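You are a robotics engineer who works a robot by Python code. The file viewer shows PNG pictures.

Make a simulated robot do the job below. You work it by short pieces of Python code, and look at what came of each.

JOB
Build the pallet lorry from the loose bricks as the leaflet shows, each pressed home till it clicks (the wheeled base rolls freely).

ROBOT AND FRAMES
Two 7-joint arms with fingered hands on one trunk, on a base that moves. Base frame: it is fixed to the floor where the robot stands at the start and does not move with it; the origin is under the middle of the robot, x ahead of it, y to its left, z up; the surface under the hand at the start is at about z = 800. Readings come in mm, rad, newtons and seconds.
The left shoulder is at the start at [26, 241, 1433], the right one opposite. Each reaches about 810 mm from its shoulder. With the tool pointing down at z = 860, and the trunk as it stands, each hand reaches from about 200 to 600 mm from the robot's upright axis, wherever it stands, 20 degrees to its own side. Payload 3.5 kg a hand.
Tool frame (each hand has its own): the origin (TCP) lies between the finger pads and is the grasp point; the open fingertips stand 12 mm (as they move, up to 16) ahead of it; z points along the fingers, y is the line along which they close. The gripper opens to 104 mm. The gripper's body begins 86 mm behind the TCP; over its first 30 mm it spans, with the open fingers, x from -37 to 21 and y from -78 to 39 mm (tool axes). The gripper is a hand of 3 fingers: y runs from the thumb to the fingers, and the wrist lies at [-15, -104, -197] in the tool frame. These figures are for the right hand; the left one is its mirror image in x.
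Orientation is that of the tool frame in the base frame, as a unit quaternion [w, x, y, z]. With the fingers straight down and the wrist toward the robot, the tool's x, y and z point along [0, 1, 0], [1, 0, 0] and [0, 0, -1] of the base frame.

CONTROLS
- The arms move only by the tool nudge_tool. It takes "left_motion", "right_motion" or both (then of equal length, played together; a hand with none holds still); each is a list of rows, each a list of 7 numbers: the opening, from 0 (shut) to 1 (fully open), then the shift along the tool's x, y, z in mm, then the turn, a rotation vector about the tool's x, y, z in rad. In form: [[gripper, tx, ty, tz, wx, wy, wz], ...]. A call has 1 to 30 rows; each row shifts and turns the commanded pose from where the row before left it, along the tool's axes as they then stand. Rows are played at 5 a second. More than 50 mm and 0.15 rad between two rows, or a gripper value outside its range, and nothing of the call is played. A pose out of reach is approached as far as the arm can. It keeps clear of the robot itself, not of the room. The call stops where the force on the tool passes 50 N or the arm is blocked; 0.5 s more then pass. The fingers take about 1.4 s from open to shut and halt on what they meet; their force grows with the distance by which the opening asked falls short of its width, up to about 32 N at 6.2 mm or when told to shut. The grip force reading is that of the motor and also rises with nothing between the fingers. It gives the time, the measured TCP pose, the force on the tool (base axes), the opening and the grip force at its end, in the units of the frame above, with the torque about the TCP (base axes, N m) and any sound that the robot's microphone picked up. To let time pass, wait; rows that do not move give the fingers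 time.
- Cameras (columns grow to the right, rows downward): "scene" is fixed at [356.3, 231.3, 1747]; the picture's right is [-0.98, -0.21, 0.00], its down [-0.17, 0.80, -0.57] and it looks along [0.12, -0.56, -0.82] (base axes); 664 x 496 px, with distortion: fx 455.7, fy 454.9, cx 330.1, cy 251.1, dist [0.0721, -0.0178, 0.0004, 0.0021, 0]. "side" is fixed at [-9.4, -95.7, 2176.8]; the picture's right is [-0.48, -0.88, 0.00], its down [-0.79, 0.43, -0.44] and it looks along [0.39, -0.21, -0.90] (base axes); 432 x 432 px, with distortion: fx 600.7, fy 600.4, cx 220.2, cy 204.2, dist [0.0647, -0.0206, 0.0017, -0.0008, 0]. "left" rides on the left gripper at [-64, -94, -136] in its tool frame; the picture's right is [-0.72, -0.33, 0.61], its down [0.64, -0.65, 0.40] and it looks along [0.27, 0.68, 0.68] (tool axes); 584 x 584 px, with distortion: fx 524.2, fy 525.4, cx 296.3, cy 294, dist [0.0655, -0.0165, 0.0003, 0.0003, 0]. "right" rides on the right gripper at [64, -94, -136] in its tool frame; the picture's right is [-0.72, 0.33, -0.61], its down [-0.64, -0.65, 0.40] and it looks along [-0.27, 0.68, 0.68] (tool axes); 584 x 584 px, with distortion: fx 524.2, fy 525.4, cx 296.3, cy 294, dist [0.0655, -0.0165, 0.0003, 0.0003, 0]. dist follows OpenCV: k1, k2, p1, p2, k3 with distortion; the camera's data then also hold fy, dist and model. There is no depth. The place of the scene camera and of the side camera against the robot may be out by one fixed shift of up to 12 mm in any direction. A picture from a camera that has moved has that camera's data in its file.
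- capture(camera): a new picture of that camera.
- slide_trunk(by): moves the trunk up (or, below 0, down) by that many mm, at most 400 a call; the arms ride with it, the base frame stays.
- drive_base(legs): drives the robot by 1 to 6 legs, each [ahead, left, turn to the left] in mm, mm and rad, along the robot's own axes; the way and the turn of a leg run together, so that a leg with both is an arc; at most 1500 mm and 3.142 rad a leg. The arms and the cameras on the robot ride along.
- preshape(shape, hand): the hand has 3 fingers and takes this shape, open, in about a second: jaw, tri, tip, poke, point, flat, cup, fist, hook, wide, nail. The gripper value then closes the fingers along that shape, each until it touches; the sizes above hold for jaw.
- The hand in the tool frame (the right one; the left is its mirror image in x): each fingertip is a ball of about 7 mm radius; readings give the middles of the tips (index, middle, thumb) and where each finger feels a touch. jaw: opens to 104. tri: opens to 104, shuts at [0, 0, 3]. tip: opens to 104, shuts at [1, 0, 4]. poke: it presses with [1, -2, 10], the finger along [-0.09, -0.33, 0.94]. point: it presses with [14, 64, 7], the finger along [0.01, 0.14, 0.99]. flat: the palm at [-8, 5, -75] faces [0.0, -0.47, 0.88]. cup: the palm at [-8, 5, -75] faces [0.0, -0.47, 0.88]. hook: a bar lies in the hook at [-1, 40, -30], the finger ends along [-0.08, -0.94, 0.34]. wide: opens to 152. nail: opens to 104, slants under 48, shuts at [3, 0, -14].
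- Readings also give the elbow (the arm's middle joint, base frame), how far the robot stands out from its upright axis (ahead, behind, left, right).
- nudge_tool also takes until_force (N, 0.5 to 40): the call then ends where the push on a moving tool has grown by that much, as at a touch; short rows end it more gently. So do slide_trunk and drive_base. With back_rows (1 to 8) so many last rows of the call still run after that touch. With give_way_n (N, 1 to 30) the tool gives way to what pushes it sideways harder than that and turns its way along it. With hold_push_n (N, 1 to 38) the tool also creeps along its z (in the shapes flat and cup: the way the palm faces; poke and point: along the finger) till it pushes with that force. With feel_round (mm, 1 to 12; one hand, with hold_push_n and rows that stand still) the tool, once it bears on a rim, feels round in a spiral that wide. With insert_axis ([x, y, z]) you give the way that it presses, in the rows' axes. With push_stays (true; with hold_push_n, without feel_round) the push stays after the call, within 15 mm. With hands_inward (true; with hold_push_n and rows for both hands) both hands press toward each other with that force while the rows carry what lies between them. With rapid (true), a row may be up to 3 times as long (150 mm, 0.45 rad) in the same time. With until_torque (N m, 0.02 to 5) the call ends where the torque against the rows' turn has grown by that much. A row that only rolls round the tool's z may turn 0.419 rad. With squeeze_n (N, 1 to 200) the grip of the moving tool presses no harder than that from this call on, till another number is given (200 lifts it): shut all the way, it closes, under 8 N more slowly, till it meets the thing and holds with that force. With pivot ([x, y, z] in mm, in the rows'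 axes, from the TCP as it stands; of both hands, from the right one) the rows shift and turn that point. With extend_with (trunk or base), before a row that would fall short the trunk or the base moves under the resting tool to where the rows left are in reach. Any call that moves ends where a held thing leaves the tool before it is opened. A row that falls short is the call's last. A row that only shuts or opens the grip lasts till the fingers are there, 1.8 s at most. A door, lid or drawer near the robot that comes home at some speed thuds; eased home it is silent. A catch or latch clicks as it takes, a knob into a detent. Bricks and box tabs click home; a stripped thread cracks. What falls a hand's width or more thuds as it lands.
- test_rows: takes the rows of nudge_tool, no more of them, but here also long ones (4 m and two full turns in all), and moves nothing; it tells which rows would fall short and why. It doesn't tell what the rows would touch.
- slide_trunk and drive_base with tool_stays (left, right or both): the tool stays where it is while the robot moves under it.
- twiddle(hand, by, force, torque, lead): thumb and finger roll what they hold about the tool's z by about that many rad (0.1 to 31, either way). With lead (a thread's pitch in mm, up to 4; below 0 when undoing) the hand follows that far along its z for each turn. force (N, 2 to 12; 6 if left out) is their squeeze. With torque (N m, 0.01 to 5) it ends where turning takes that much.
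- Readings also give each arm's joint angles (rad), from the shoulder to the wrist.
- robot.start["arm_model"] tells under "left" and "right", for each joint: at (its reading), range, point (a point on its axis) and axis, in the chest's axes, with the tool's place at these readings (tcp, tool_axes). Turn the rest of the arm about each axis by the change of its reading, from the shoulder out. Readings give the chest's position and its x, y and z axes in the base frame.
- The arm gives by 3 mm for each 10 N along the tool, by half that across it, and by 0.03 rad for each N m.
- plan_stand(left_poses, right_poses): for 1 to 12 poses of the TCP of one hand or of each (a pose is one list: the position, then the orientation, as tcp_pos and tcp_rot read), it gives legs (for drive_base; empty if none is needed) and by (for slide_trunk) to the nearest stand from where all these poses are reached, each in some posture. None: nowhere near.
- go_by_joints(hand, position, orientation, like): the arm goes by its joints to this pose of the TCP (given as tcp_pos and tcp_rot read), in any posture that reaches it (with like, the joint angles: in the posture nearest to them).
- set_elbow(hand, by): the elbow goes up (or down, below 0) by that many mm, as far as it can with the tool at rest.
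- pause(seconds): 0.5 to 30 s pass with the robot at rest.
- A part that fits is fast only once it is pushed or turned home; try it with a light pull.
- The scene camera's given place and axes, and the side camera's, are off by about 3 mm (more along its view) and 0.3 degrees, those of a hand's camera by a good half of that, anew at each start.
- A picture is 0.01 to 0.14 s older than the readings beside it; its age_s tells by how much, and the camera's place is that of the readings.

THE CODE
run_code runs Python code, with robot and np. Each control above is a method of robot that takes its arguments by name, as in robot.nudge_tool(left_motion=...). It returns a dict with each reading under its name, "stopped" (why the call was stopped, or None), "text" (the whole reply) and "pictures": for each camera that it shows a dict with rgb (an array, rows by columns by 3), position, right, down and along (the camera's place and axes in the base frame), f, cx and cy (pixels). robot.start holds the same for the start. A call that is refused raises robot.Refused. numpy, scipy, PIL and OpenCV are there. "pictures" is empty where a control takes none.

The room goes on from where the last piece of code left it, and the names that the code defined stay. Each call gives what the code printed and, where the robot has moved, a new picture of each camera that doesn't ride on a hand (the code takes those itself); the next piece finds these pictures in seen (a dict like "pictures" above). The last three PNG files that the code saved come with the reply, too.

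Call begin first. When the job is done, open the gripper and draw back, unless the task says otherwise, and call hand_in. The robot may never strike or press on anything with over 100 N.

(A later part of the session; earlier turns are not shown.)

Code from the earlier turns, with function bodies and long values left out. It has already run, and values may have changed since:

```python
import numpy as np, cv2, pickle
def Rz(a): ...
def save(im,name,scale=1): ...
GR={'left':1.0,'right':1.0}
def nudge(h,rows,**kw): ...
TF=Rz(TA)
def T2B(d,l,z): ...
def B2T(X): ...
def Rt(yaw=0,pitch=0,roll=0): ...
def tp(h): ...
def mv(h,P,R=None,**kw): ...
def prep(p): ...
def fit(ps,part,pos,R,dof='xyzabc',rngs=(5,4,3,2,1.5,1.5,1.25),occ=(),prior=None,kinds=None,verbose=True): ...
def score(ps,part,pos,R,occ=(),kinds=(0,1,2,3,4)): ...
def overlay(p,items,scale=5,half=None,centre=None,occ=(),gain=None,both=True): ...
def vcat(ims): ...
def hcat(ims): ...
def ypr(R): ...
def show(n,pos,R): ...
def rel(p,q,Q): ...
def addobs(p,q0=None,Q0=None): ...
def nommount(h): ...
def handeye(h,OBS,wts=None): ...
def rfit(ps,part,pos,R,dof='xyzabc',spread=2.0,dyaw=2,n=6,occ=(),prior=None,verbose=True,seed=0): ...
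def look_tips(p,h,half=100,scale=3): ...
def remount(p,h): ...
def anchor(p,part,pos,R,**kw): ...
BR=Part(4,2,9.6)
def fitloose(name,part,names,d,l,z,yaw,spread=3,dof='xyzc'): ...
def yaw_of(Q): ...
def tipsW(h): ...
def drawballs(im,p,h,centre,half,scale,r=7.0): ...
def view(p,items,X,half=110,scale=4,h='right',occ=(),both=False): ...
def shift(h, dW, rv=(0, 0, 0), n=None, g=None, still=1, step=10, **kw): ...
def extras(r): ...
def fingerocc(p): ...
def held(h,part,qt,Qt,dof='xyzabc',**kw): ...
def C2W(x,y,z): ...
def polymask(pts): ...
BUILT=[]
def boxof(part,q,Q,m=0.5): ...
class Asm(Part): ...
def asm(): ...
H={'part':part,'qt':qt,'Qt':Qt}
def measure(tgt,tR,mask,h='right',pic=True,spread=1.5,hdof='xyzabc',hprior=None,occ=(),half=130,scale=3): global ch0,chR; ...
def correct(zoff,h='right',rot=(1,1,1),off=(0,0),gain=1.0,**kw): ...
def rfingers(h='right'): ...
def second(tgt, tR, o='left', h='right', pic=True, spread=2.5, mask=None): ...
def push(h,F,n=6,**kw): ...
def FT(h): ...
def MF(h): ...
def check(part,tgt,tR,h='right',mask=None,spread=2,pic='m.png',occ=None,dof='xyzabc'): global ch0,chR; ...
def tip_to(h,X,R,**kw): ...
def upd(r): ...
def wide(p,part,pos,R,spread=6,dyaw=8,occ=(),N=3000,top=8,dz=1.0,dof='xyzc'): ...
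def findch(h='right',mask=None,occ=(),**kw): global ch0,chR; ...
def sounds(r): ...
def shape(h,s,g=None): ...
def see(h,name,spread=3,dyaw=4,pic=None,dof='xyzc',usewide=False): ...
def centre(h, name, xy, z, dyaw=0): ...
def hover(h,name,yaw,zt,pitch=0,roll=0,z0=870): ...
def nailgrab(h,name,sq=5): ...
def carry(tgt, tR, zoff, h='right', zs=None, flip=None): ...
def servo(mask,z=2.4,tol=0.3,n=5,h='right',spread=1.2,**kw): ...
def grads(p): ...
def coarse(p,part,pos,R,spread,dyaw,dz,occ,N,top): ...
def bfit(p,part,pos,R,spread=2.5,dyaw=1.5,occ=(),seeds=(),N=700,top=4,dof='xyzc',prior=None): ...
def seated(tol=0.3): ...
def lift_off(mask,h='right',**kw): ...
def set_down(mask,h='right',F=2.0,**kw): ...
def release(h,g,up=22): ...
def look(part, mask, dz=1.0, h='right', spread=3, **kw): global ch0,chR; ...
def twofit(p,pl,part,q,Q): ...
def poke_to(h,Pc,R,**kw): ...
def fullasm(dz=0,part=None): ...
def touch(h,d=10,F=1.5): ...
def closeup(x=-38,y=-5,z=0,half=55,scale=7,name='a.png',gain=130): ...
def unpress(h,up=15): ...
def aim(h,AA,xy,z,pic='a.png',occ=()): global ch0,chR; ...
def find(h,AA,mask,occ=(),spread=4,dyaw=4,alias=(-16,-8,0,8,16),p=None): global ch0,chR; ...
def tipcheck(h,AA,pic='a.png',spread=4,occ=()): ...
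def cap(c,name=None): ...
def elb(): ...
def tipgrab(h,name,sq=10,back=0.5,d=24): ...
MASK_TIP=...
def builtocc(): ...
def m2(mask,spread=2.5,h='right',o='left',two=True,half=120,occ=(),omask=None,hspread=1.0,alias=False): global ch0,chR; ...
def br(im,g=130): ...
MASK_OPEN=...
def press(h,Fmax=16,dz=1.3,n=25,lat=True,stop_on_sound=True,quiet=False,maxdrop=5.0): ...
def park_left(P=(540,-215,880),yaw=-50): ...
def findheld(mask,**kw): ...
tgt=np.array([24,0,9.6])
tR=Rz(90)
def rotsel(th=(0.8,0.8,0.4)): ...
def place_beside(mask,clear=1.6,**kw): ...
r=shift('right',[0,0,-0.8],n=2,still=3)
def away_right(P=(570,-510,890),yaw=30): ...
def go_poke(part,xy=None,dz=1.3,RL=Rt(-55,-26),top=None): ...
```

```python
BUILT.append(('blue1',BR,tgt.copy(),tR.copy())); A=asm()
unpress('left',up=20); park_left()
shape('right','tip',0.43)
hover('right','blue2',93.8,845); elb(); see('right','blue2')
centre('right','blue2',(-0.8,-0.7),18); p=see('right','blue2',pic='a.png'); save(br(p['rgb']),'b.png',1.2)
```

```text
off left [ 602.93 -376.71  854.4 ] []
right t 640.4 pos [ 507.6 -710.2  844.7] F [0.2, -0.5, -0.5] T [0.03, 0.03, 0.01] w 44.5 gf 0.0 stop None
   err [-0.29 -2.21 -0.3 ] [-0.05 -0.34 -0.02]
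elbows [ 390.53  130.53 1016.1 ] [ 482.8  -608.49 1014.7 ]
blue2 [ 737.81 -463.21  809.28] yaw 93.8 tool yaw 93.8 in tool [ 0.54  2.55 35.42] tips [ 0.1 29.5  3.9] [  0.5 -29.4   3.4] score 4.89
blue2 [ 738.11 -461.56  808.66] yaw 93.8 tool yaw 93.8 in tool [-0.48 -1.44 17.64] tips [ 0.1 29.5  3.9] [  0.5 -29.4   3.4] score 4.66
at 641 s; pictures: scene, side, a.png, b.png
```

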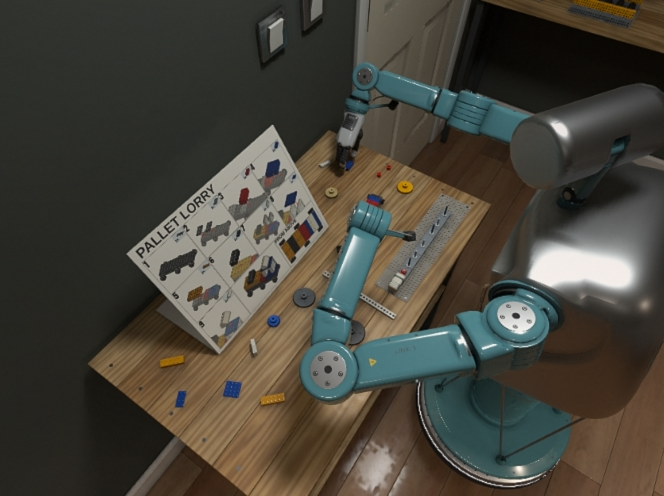

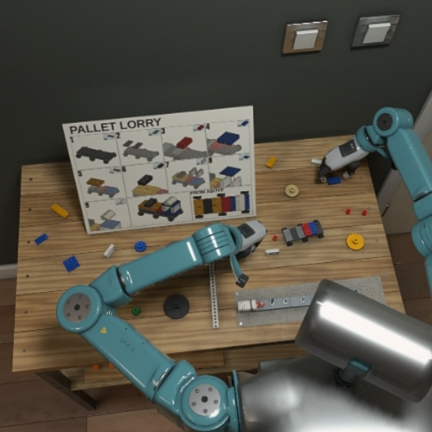

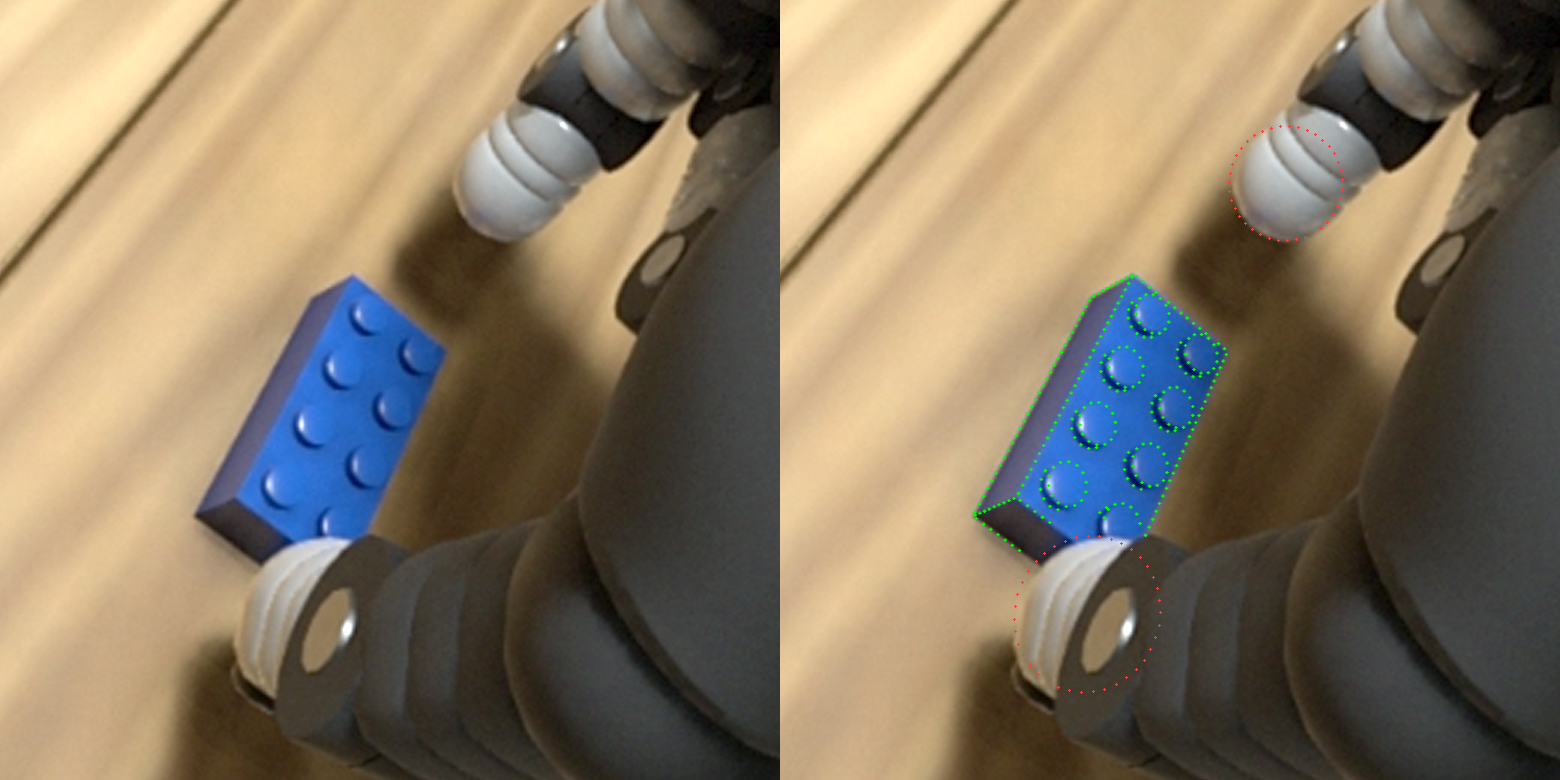

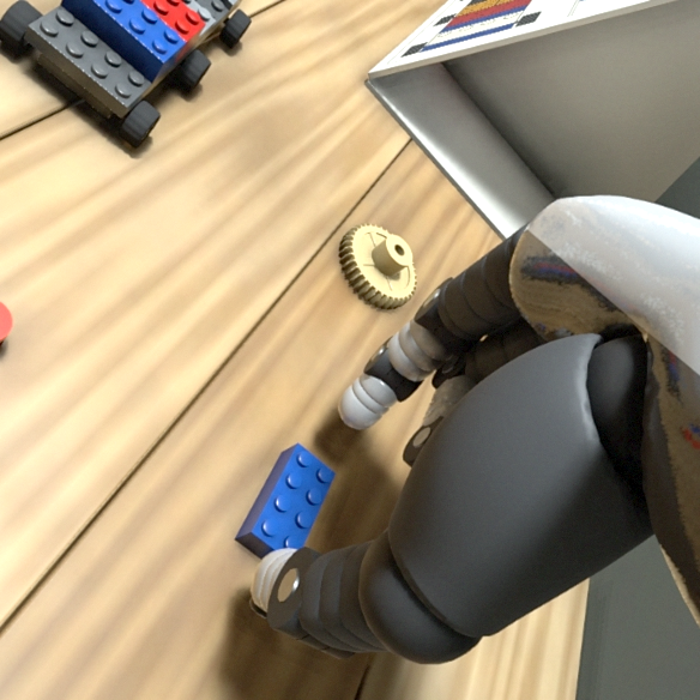

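```python
tipgrab('right','blue2')
shift('right',[0,0,28],step=12); mv('right',(607,-435,872),Rt(9),quiet=True,step=25)
ch0=T2B(601,-357,816.4); findheld(MASK_TIP,dyaw=6)
tgt=np.array([40,0,9.6]); tR=Rz(90)
carry(tgt+[3,0,0],tR,15); m2(MASK_TIP)
```

```text
touch right [ 735.81 -460.41  812.6 ] [[2.8, 31.9, 12.1], None, None] [] stopped
blue2 [ 737.02 -462.01  809.87] yaw 93.7 tool yaw 93.7 in tool [-1.1  -1.68  2.73] tips [ 0.1 29.5  3.9] [ -0.1 -31.1   3.3] score 4.45
right t 648.1 pos [ 507.5 -704.   812.6] F [-0.6, -0.1, 1.9] T [0.01, 0.01, 0.0] w 27.8 gf 10.1 stop None
[[1.1, 16.1, 6.2], None, [1.6, -19.1, 5.1]] [[-0.2, 19.9, 4.6], [-8.8, -3.6, -46.4], [0.0, -22.3, 3.1]] []
held in tool [-1.01 -0.34  2.94] world ypr [93.7  -0.12 -0.74] tool ypr [93.67 -0.15 -0.21]
right t 649.1 pos [ 507.4 -705.   836.8] F [0.2, -0.9, -0.4] T [-0.02, 0.0, 0.01] w 26.0 gf 9.9 stop None
[[0.0, 15.0, 4.1], None, [0.3, -16.6, 3.0]] []
held in tool [-0.74 -0.43  2.71] world ypr [94.53  0.03 -0.3 ] tool ypr [93.67 -0.04 -0.23]
  find [(-16, 3.5), (-8, 3.01), (0, 4.57), (8, 2.92), (16, 3.19)]
chassis T [ 600.23 -358.65  815.03] ypr [-80.59   0.     0.  ]
hand ypr [ 8.54 -0.06  0.08]
right t 655.3 pos [ 411.8 -599.5  843.9] F [0.2, 0.6, -0.4] T [-0.01, -0.01, 0.01] w 26.2 gf 9.5 stop None
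ERR [ 2.73  1.32 14.2 ] rot [ 0.25  0.67 -1.03] | in tool [-0.84 -0.11  3.44] | chassis [ 599.48 -358.4   816.67] -80.53 sc 3.2 4.4
ERR2 [ 2.02  0.21 15.89] rot [-1.09  0.68 -1.45] off [ 0.94 -0.17  0.13] sc 4.2 3.7
at 655 s; pictures: scene, side, a.png, b.png, m.png
```

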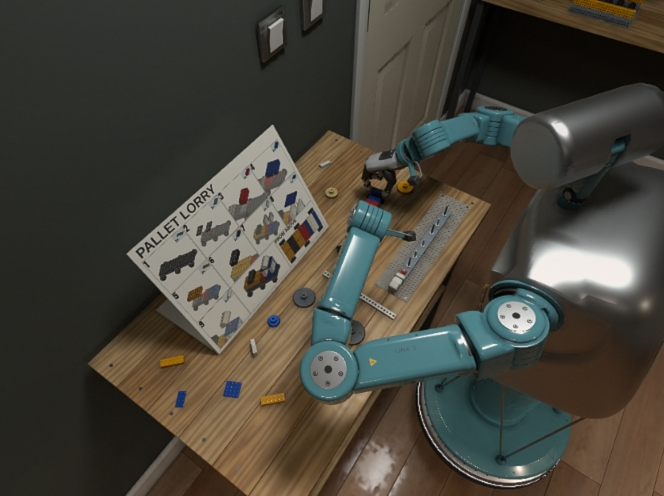

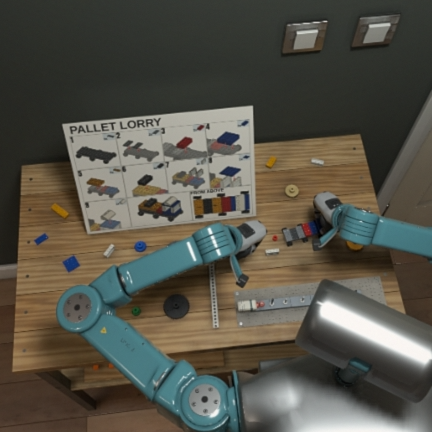

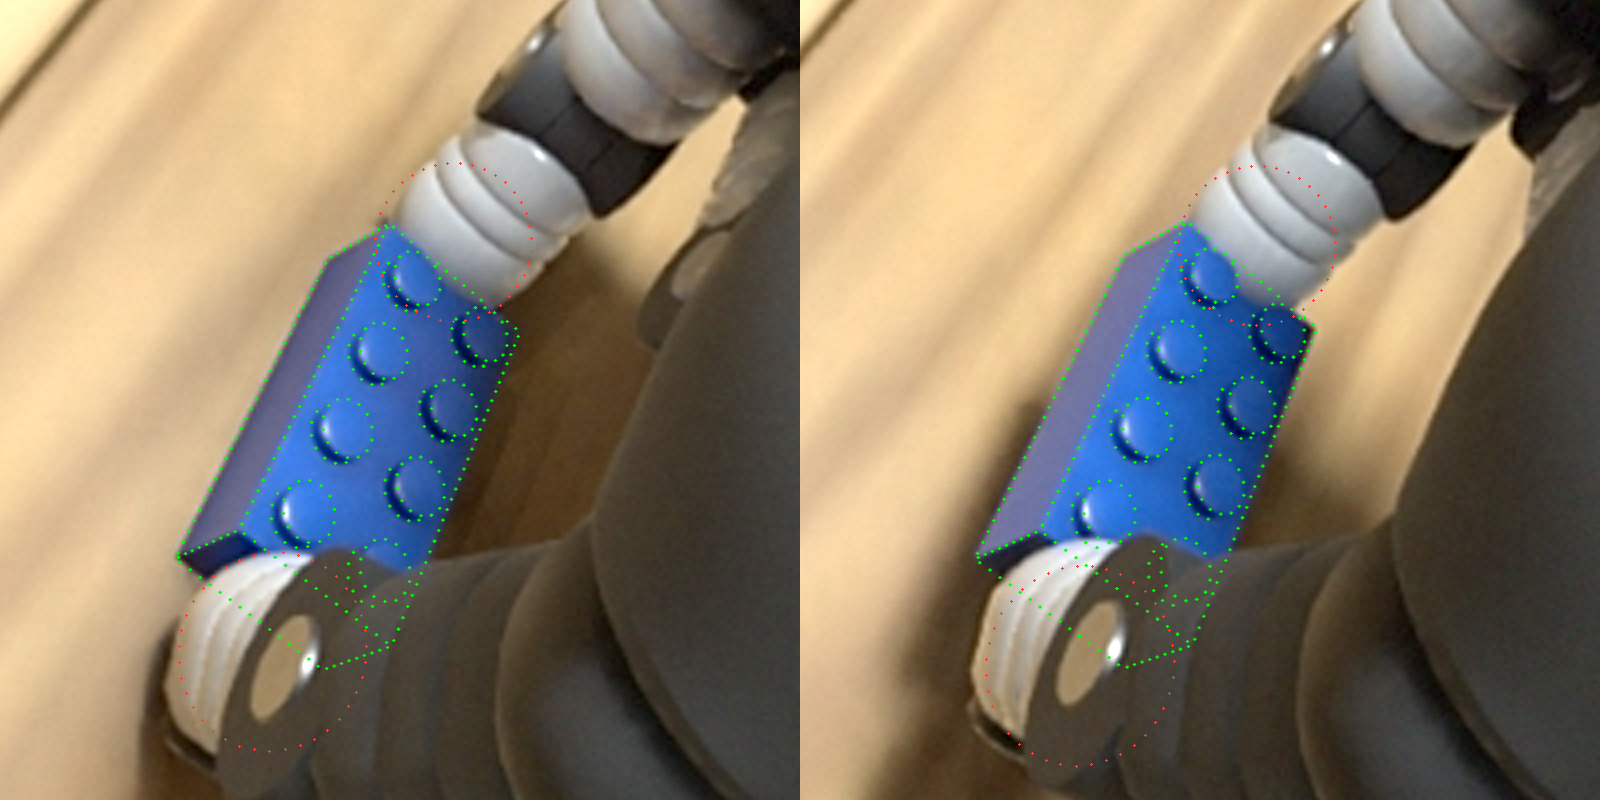

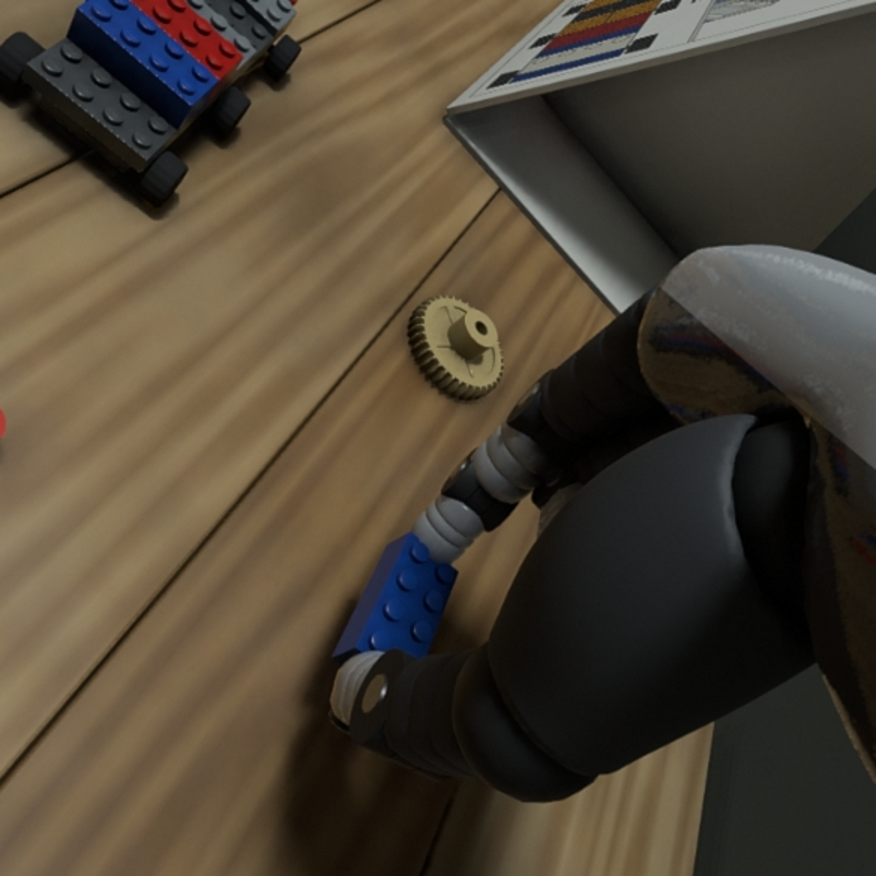

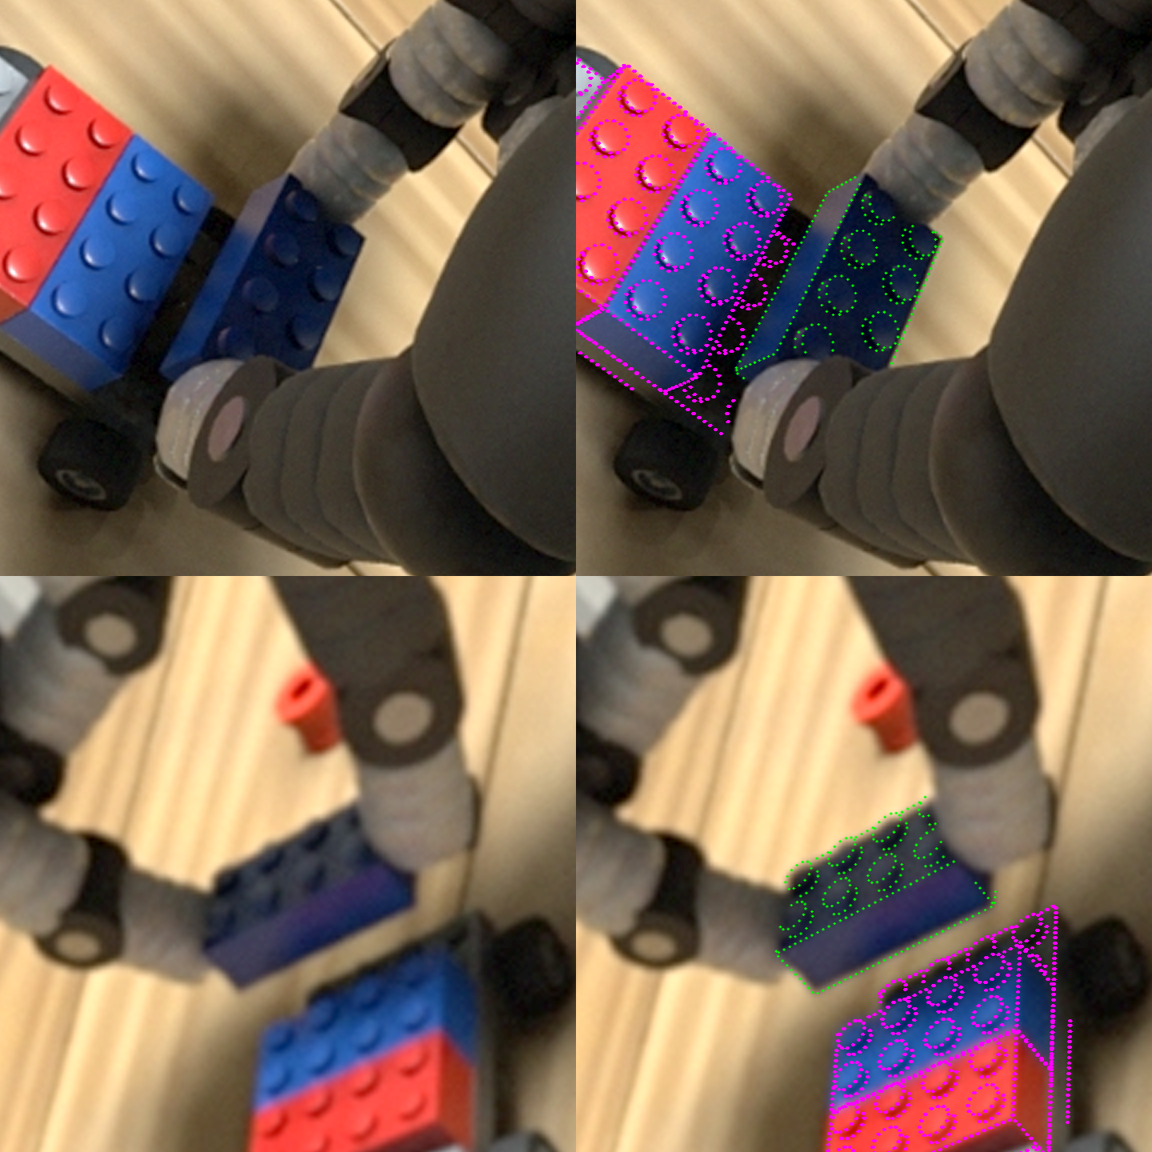

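```python
place_beside(MASK_TIP,clear=2.0)
```

```text
ERR [2.23 1.39 2.82] rot [0.93 0.59 0.2 ] | in tool [-0.56 -0.51  2.8 ] | chassis [ 600.78 -360.22  816.77] -80.75 sc 2.4 4.5
ERR2 [2.14 1.25 3.01] rot [0.65 0.99 0.11] off [0.42 2.18 0.09] sc 4.2 2.9
ERR [0.06 0.04 2.13] rot [ 0.69  0.16 -0.1 ] | in tool [-0.38 -0.7   2.55] | chassis [ 600.29 -357.28  815.91] -80.72 sc 2.2 4.6
ERR2 [0.07 0.03 2.18] rot [ 0.58  0.94 -0.12] off [-0.01 -0.01  0.94] sc 4.2 2.9
down [ 0.12  0.19 -0.36] []
down [-0.27  0.22  1.79] []
down [ 0.43 -0.5   2.13] []
down [0.11 0.25 4.11] []
ERR [0.31 0.61 0.7 ] rot [0.35 0.22 0.18] | in tool [-0.71 -0.33  2.02] | chassis [ 599.98 -358.38  816.19] -80.59 sc 2.2 4.6
ERR2 [0.23 0.42 0.98] rot [0.13 1.37 0.25] off [0.21 1.2  0.75] sc 4.4 3.1
seated False
at 661 s; pictures: scene, side, m.png
```

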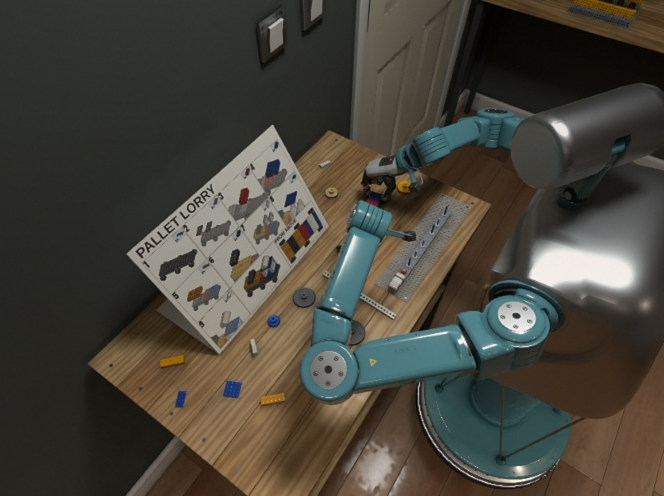

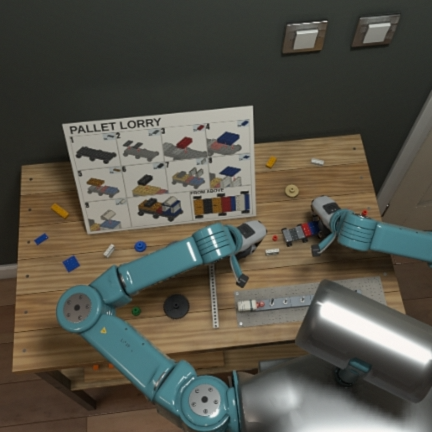

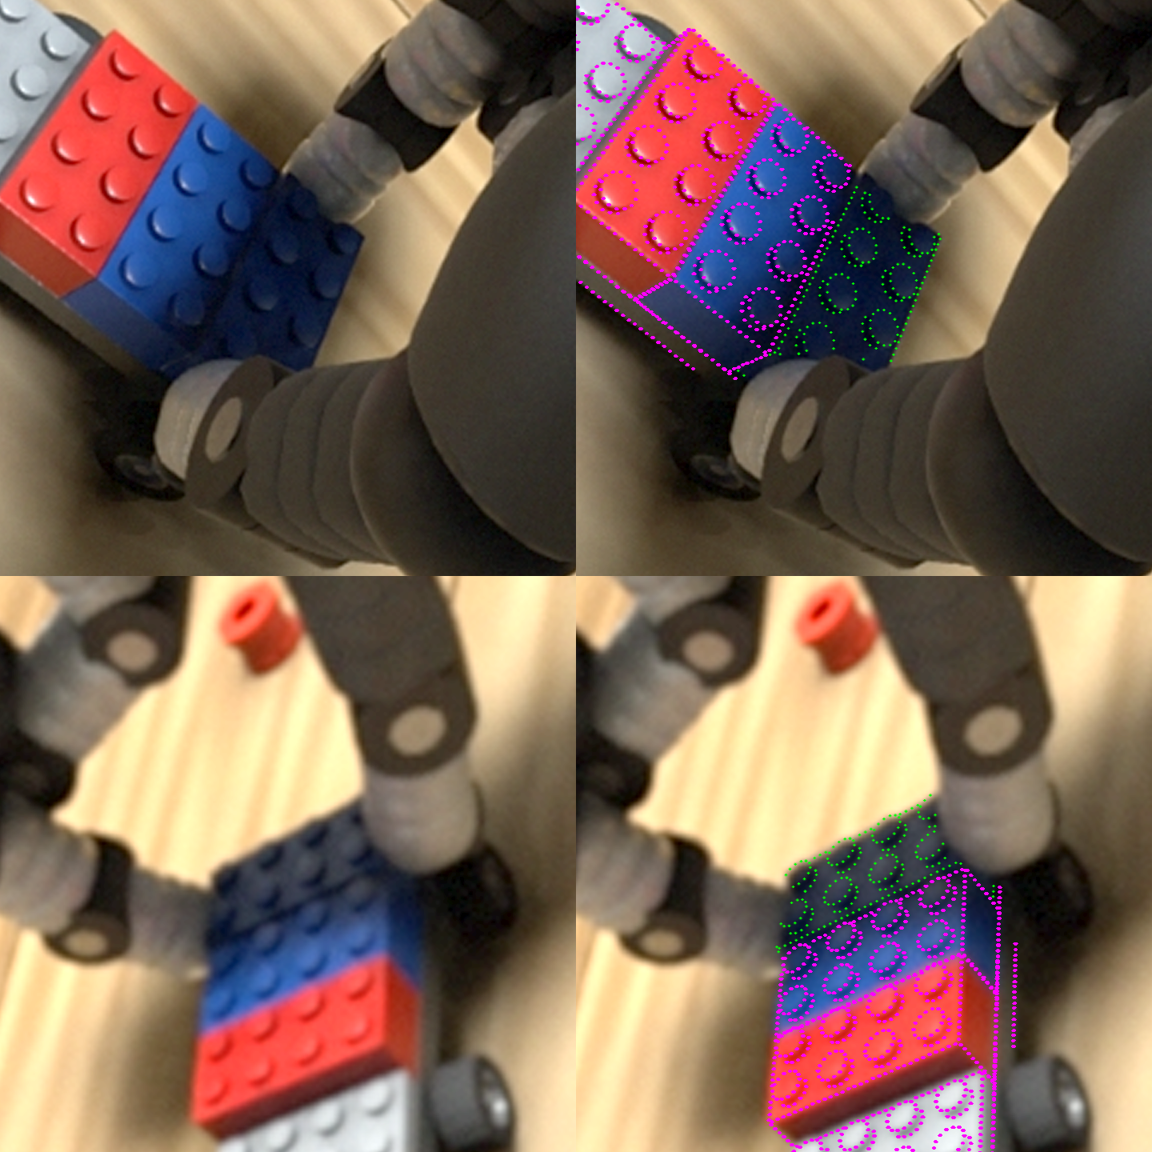

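```python
release('right',0.45,up=26); shift('right',TF@np.array([0,-20,5]))
look(BR,MASK_OPEN)
assert np.abs(H['e'][:2]).max()<0.45 and H['e'][2]<1.7
shift('right',TF@np.array([0,-30,20])); shape('right','poke')
RR=Rt(60,-26); RLh=Rt(-55,-33)
poke_to('right',(70,0,55),RR,quiet=True)
poke_to('left',(-40,0,45),RLh,quiet=True); poke_to('left',(-40,0,22),RLh,step=10,quiet=True); elb()
AA=fullasm(1.3,BR); aim('left',AA,(-40.5,0),16,pic='b.png')
touch('left'); press('left',5,1.3)
poke_to('right',(41,0,45),RR,quiet=True); poke_to('right',(41,0,28),RR,step=10,quiet=True); elb()
aim('right',AA,(41.5,0),23,pic='a.png',occ=rfingers('left')[:1])
```

```text
eased [ 0.57 -0.03  1.62]
[] None
[]
ERR [0.32 0.6  0.41] rot [0.91 0.29 0.17] | in tool [19.4   2.96 32.87] | chassis [ 598.72 -357.86  815.76] -80.51 sc 4.2 4.8
ERR2 [0.07 0.07 1.32] rot [0.56 0.78 0.17] off [1.05 0.18 1.02] sc 4.5 3.7
elbows [377.61 102.9  918.  ] [ 354.62 -790.62  938.3 ]
  find [(-16, 3.15), (-8, 3.15), (0, 4.42), (8, 3.76), (16, 3.44)]
chassis T [ 598.69 -358.21  819.34] ypr [-80.54   0.     0.  ]
left tip in chassis [-38.84   0.17  19.39] reading [-39.41   0.45  18.9 ]
touch left [ 593.48 -314.9   829.1 ] [[-3.1, -2.3, 6.8], None, None] [] stopped
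  [ 593.7  -314.92  828.7 ] [ 0.5  -0.07  1.92] tip [ 592.3  -317.1   826.11] [] 
  [ 592.27 -314.86  826.8 ] [-0.23 -0.14  3.84] tip [ 591.82 -317.86  824.89] [] 
  [ 592.32 -314.73  826.9 ] [ 0.59 -0.16  5.38] tip [ 591.28 -317.07  824.53] [] 
elbows [370.39 102.33 909.7 ] [ 362.39 -776.32  918.8 ]
  find [(-16, 3.49), (-8, 3.48), (0, 4.72), (8, 4.72), (16, 3.03)]
chassis T [ 600.39 -361.15  815.79] ypr [-80.36   0.     0.  ]
right tip in chassis [37.01 -0.12 27.66] reading [36.7  -0.63 28.07]
at 686 s; pictures: scene, side, m.png, b.png, a.png
```

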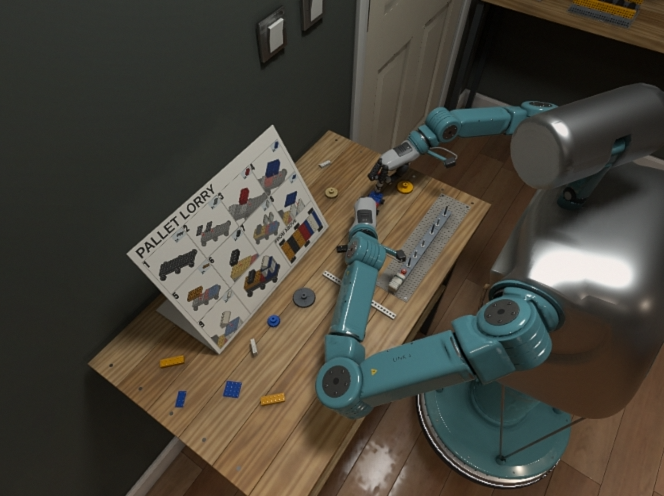

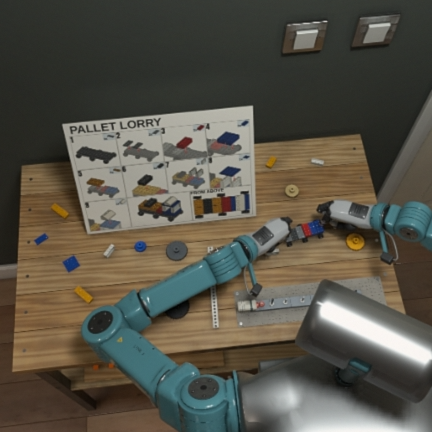

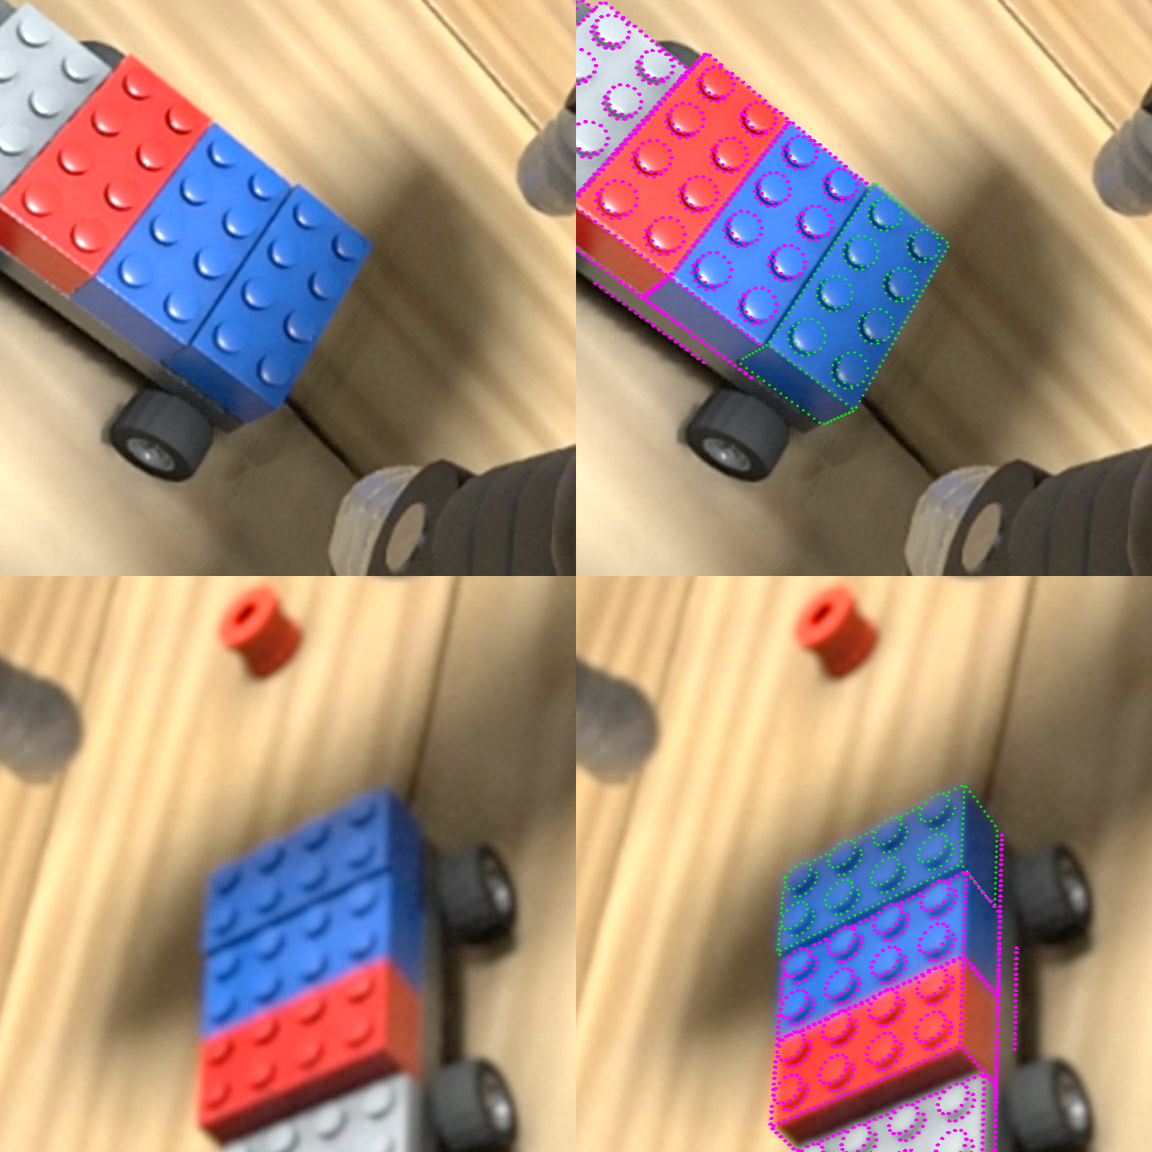

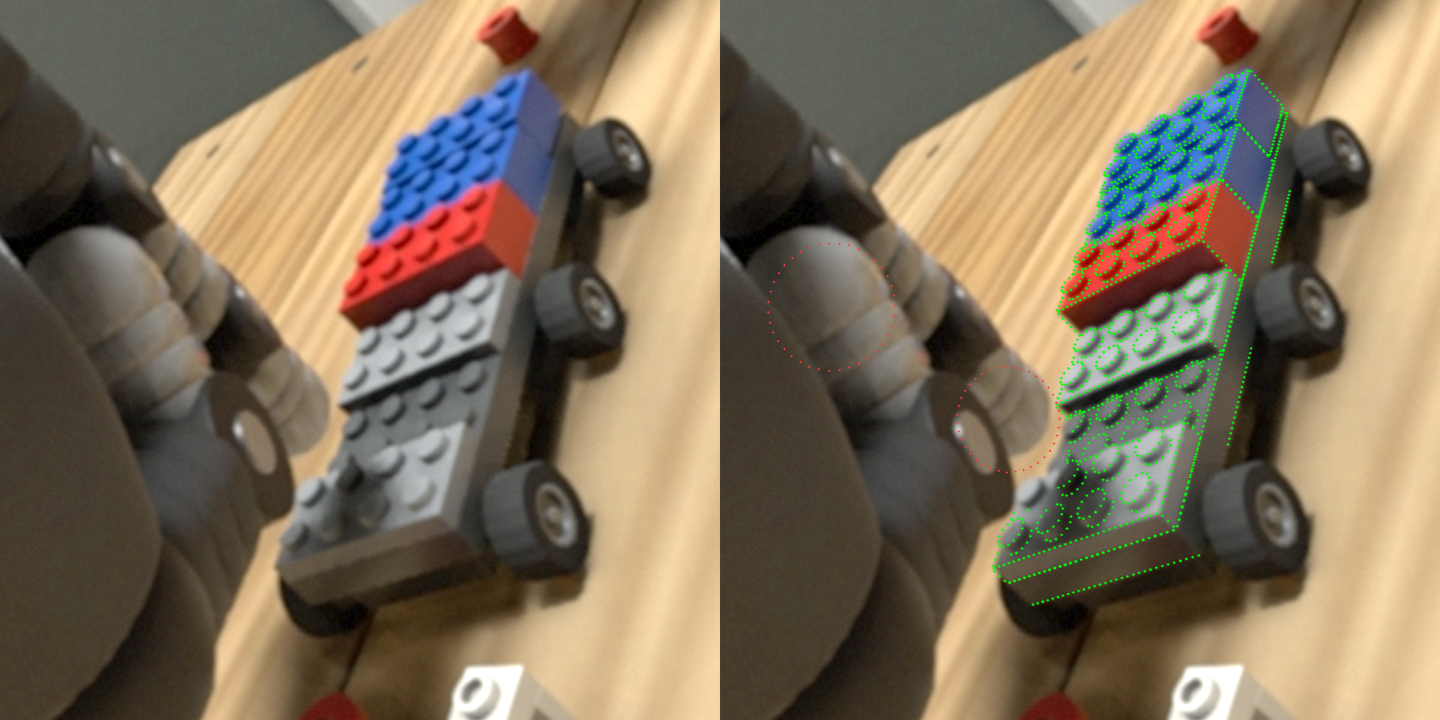

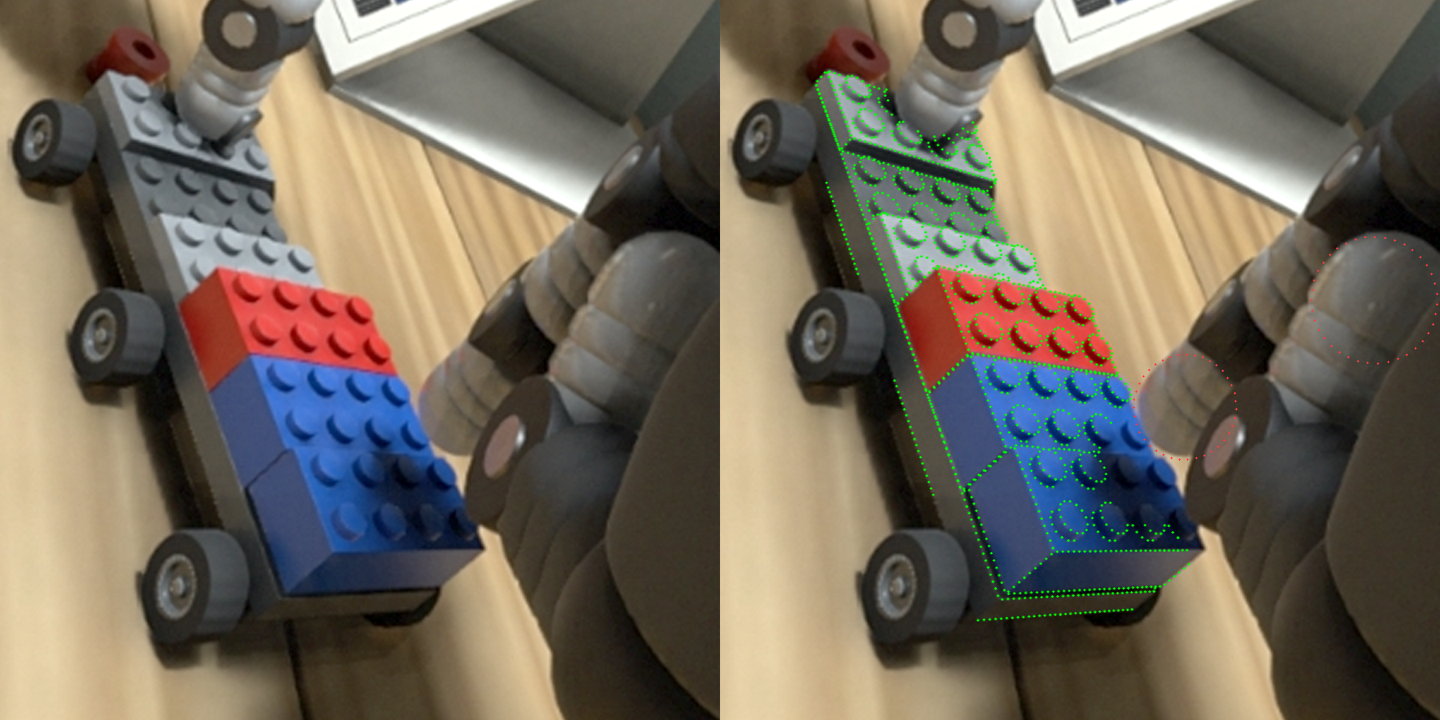

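```python
def press(h,Fmax=16,dz=1.3,n=25,lat=True,stop_on_sound=True,quiet=False,maxdrop=5.5,hold=None,Fh=5):
    r=nudge(h,[[GR[h],0,0,0,0,0,0]]*3); heard=sounds(r); z0=tipsW(h)[0][2]; Fp=MF(h)[2]
    for i in range(n):
        if hold and MF(hold)[2]<Fh-1:
            r=shift(hold,[0,0,-min(1.5,(Fh+0.5-MF(hold)[2])/1.5)],n=2,still=3); heard+=sounds(r)
            if sounds(r): print(sounds(r)); break
        F=MF(h)
        if F[2]>Fmax: break
        d=np.array([np.clip(f/10,-.5,.5) if abs(f)>1.0 and lat else 0 for f in F[:2]]+[-dz])
        r=shift(h,TF@d,n=2,still=3); F=MF(h); s=sounds(r); heard+=s; z=tipsW(h)[0][2]
        if not quiet or s: print(' ',tp(h),F,'tip',B2T(tipsW(h)[0]),s,r['stopped'] or '',MF(hold) if hold else '')
        if (s and stop_on_sound) or r['stopped']: break
        if z<z0-maxdrop or F[2]<Fp-3: print('SLIP?'); break
        Fp=F[2]
    return heard
touch('right'); print(press('right',38,2.2,hold='left')); closeup(40,-5,5)
```

```text
touch right [ 607.85 -405.17  836.7 ] [[2.6, -0.9, 9.3], None, None] [] stopped
  [ 608.26 -406.18  836.  ] [-1.16 -0.23  3.52] tip [ 606.76 -404.79  832.77] []  [1.41 0.57 3.58]
  [ 608.69 -406.44  836.2 ] [ 0.75 -0.51  5.93] tip [ 606.96 -403.65  833.28] []  [-2.55  0.3   3.54]
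  [ 608.49 -406.2   836.  ] [-1.41 -1.61  9.15] tip [ 608.1  -402.65  833.52] []  [-2.49  1.09  5.71]
  [ 608.69 -406.44  835.9 ] [-0.27 -1.17 12.2 ] tip [ 608.33 -402.88  833.43] []  [-2.43  0.6   5.07]
  [ 609.92 -403.89  835.3 ] [ 0.16 -0.86 15.95] tip [ 609.13 -402.49  831.67] []  [-1.67  0.31  4.74]
  [ 607.51 -404.33  834.2 ] [-2.8  -2.59 18.97] tip [ 605.95 -400.85  832.18] []  [-1.27  2.16  4.69]
  [ 606.54 -406.46  834.5 ] [-2.15 -3.33 22.06] tip [ 606.52 -402.5   832.19] []  [-1.48  2.76  4.63]
  [ 606.78 -406.79  834.5 ] [-1.05 -2.36 23.62] tip [ 606.54 -402.61  832.69] []  [-1.78  1.26  3.99]
  [ 607.35 -405.26  834.3 ] [-1.31 -1.66 27.87] tip [ 606.41 -401.91  832.84] []  [-1.09  0.76  5.57]
  [ 608.15 -405.91  834.1 ] [-1.54 -0.77 29.94] tip [ 607.64 -403.    832.12] []  [-0.83  0.6   5.04]
  [ 607.72 -405.11  834.1 ] [-0.1  -0.69 34.07] tip [ 607.07 -403.08  831.79] []  [-0.6   0.48  5.03]
  [ 607.26 -406.38  835.2 ] [-3.53 -2.28 36.62] tip [ 606.05 -404.12  832.84] []  [-0.27  1.56  4.8 ]
  [ 606.96 -406.17  834.9 ] [-4.11 -1.87 39.73] tip [ 607.12 -402.71  833.58] []  [-0.4   1.34  4.45]
[]
at 711 s; pictures: scene, side, a.png
```

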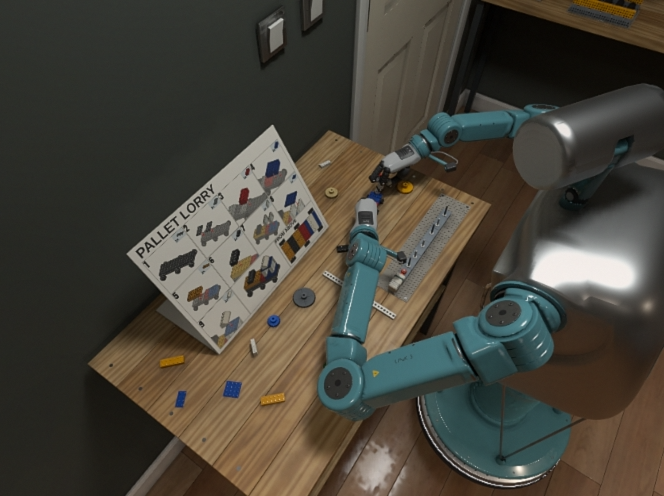

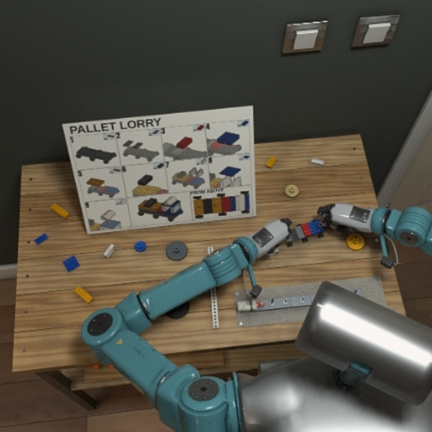

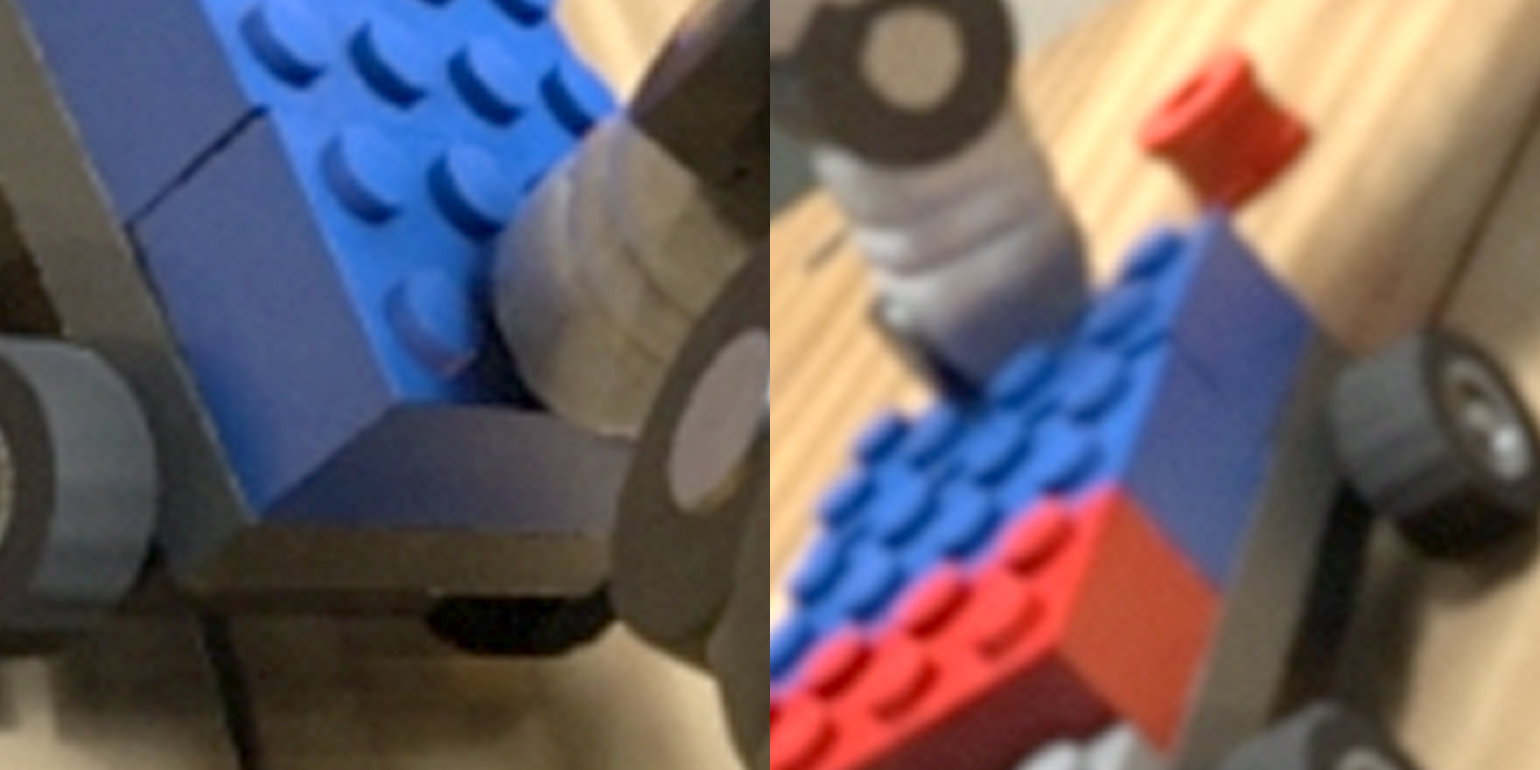

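```python
def unpress(h,up=15):
    for i in range(18):
        F=MF(h)
        if F[2]<1.0: break
        d=[np.clip(f/7,-1,1) for f in F[:2]]+[np.clip(F[2]/3.5,0.8,4)]
        r=shift(h,TF@np.array(d),n=2,still=2)
        if sounds(r): print(sounds(r))
    shift(h,[0,0,2.5],n=4,still=0)
    r=shift(h,[0,0,up-2.5],step=5); print('off',h,tp(h),sounds(r))
unpress('right',up=6)
aim('right',fullasm(0.4,BR),(37.5,0.5),22,pic='b.png',occ=rfingers('left')[:1])
touch('right'); print(press('right',38,2.4,hold='left')); closeup(40,-5,5)
```

```text
['heard: click, pop']
off right [ 606.59 -405.25  842.9 ] []
  find [(-16, 3.47), (-8, 3.33), (0, 3.51), (8, 3.47), (16, 3.2)]
chassis T [ 599.2  -360.6   816.22] ypr [-80.02   0.     0.  ]
right tip in chassis [43.16 -1.06 23.94] reading [42.51 -1.3  22.99]
touch right [ 608.25 -399.28  835.4 ] [[3.0, -2.6, 7.8], None, None] [] stopped
  [ 608.31 -399.68  835.2 ] [0.06 0.04 4.95] tip [ 607.04 -396.7   832.36] []  [-0.41 -0.09  3.18]
  [ 608.08 -399.13  834.2 ] [0.71 0.34 6.86] tip [ 607.47 -397.39  831.56] []  [-0.4  -0.76  4.98]
  [ 607.57 -397.61  834.2 ] [-0.73 -0.06 11.17] tip [ 606.38 -394.67  831.82] []  [-0.1   0.17  4.46]
  [ 607.26 -398.17  834.2 ] [-2.1  -1.07 15.62] tip [ 607.32 -394.85  831.97] []  [-0.46  1.1   3.98]
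  [ 607.89 -397.59  834.1 ] [-2.94 -1.24 17.38] tip [ 607.65 -394.77  832.14] []  [0.37 0.63 5.55]
  [ 607.56 -398.37  834.3 ] [-1.46 -0.78 21.53] tip [ 607.33 -395.55  832.35] []  [0.03 0.49 5.46]
  [ 605.53 -397.9   832.8 ] [-3.79 -2.01 24.64] tip [ 605.77 -394.04  829.98] []  [0.68 1.49 5.23]
  [ 605.43 -398.7   832.  ] [-4.81 -2.8  26.  ] tip [ 605.81 -392.6   830.1 ] []  [0.38 2.85 5.37]
  [ 605.63 -398.94  831.9 ] [-6.82 -3.32 30.32] tip [ 606.03 -392.83  830.04] ['heard: click']  [-0.02  2.74  5.01]
['heard: click']
at 747 s; pictures: scene, side, b.png, a.png
```

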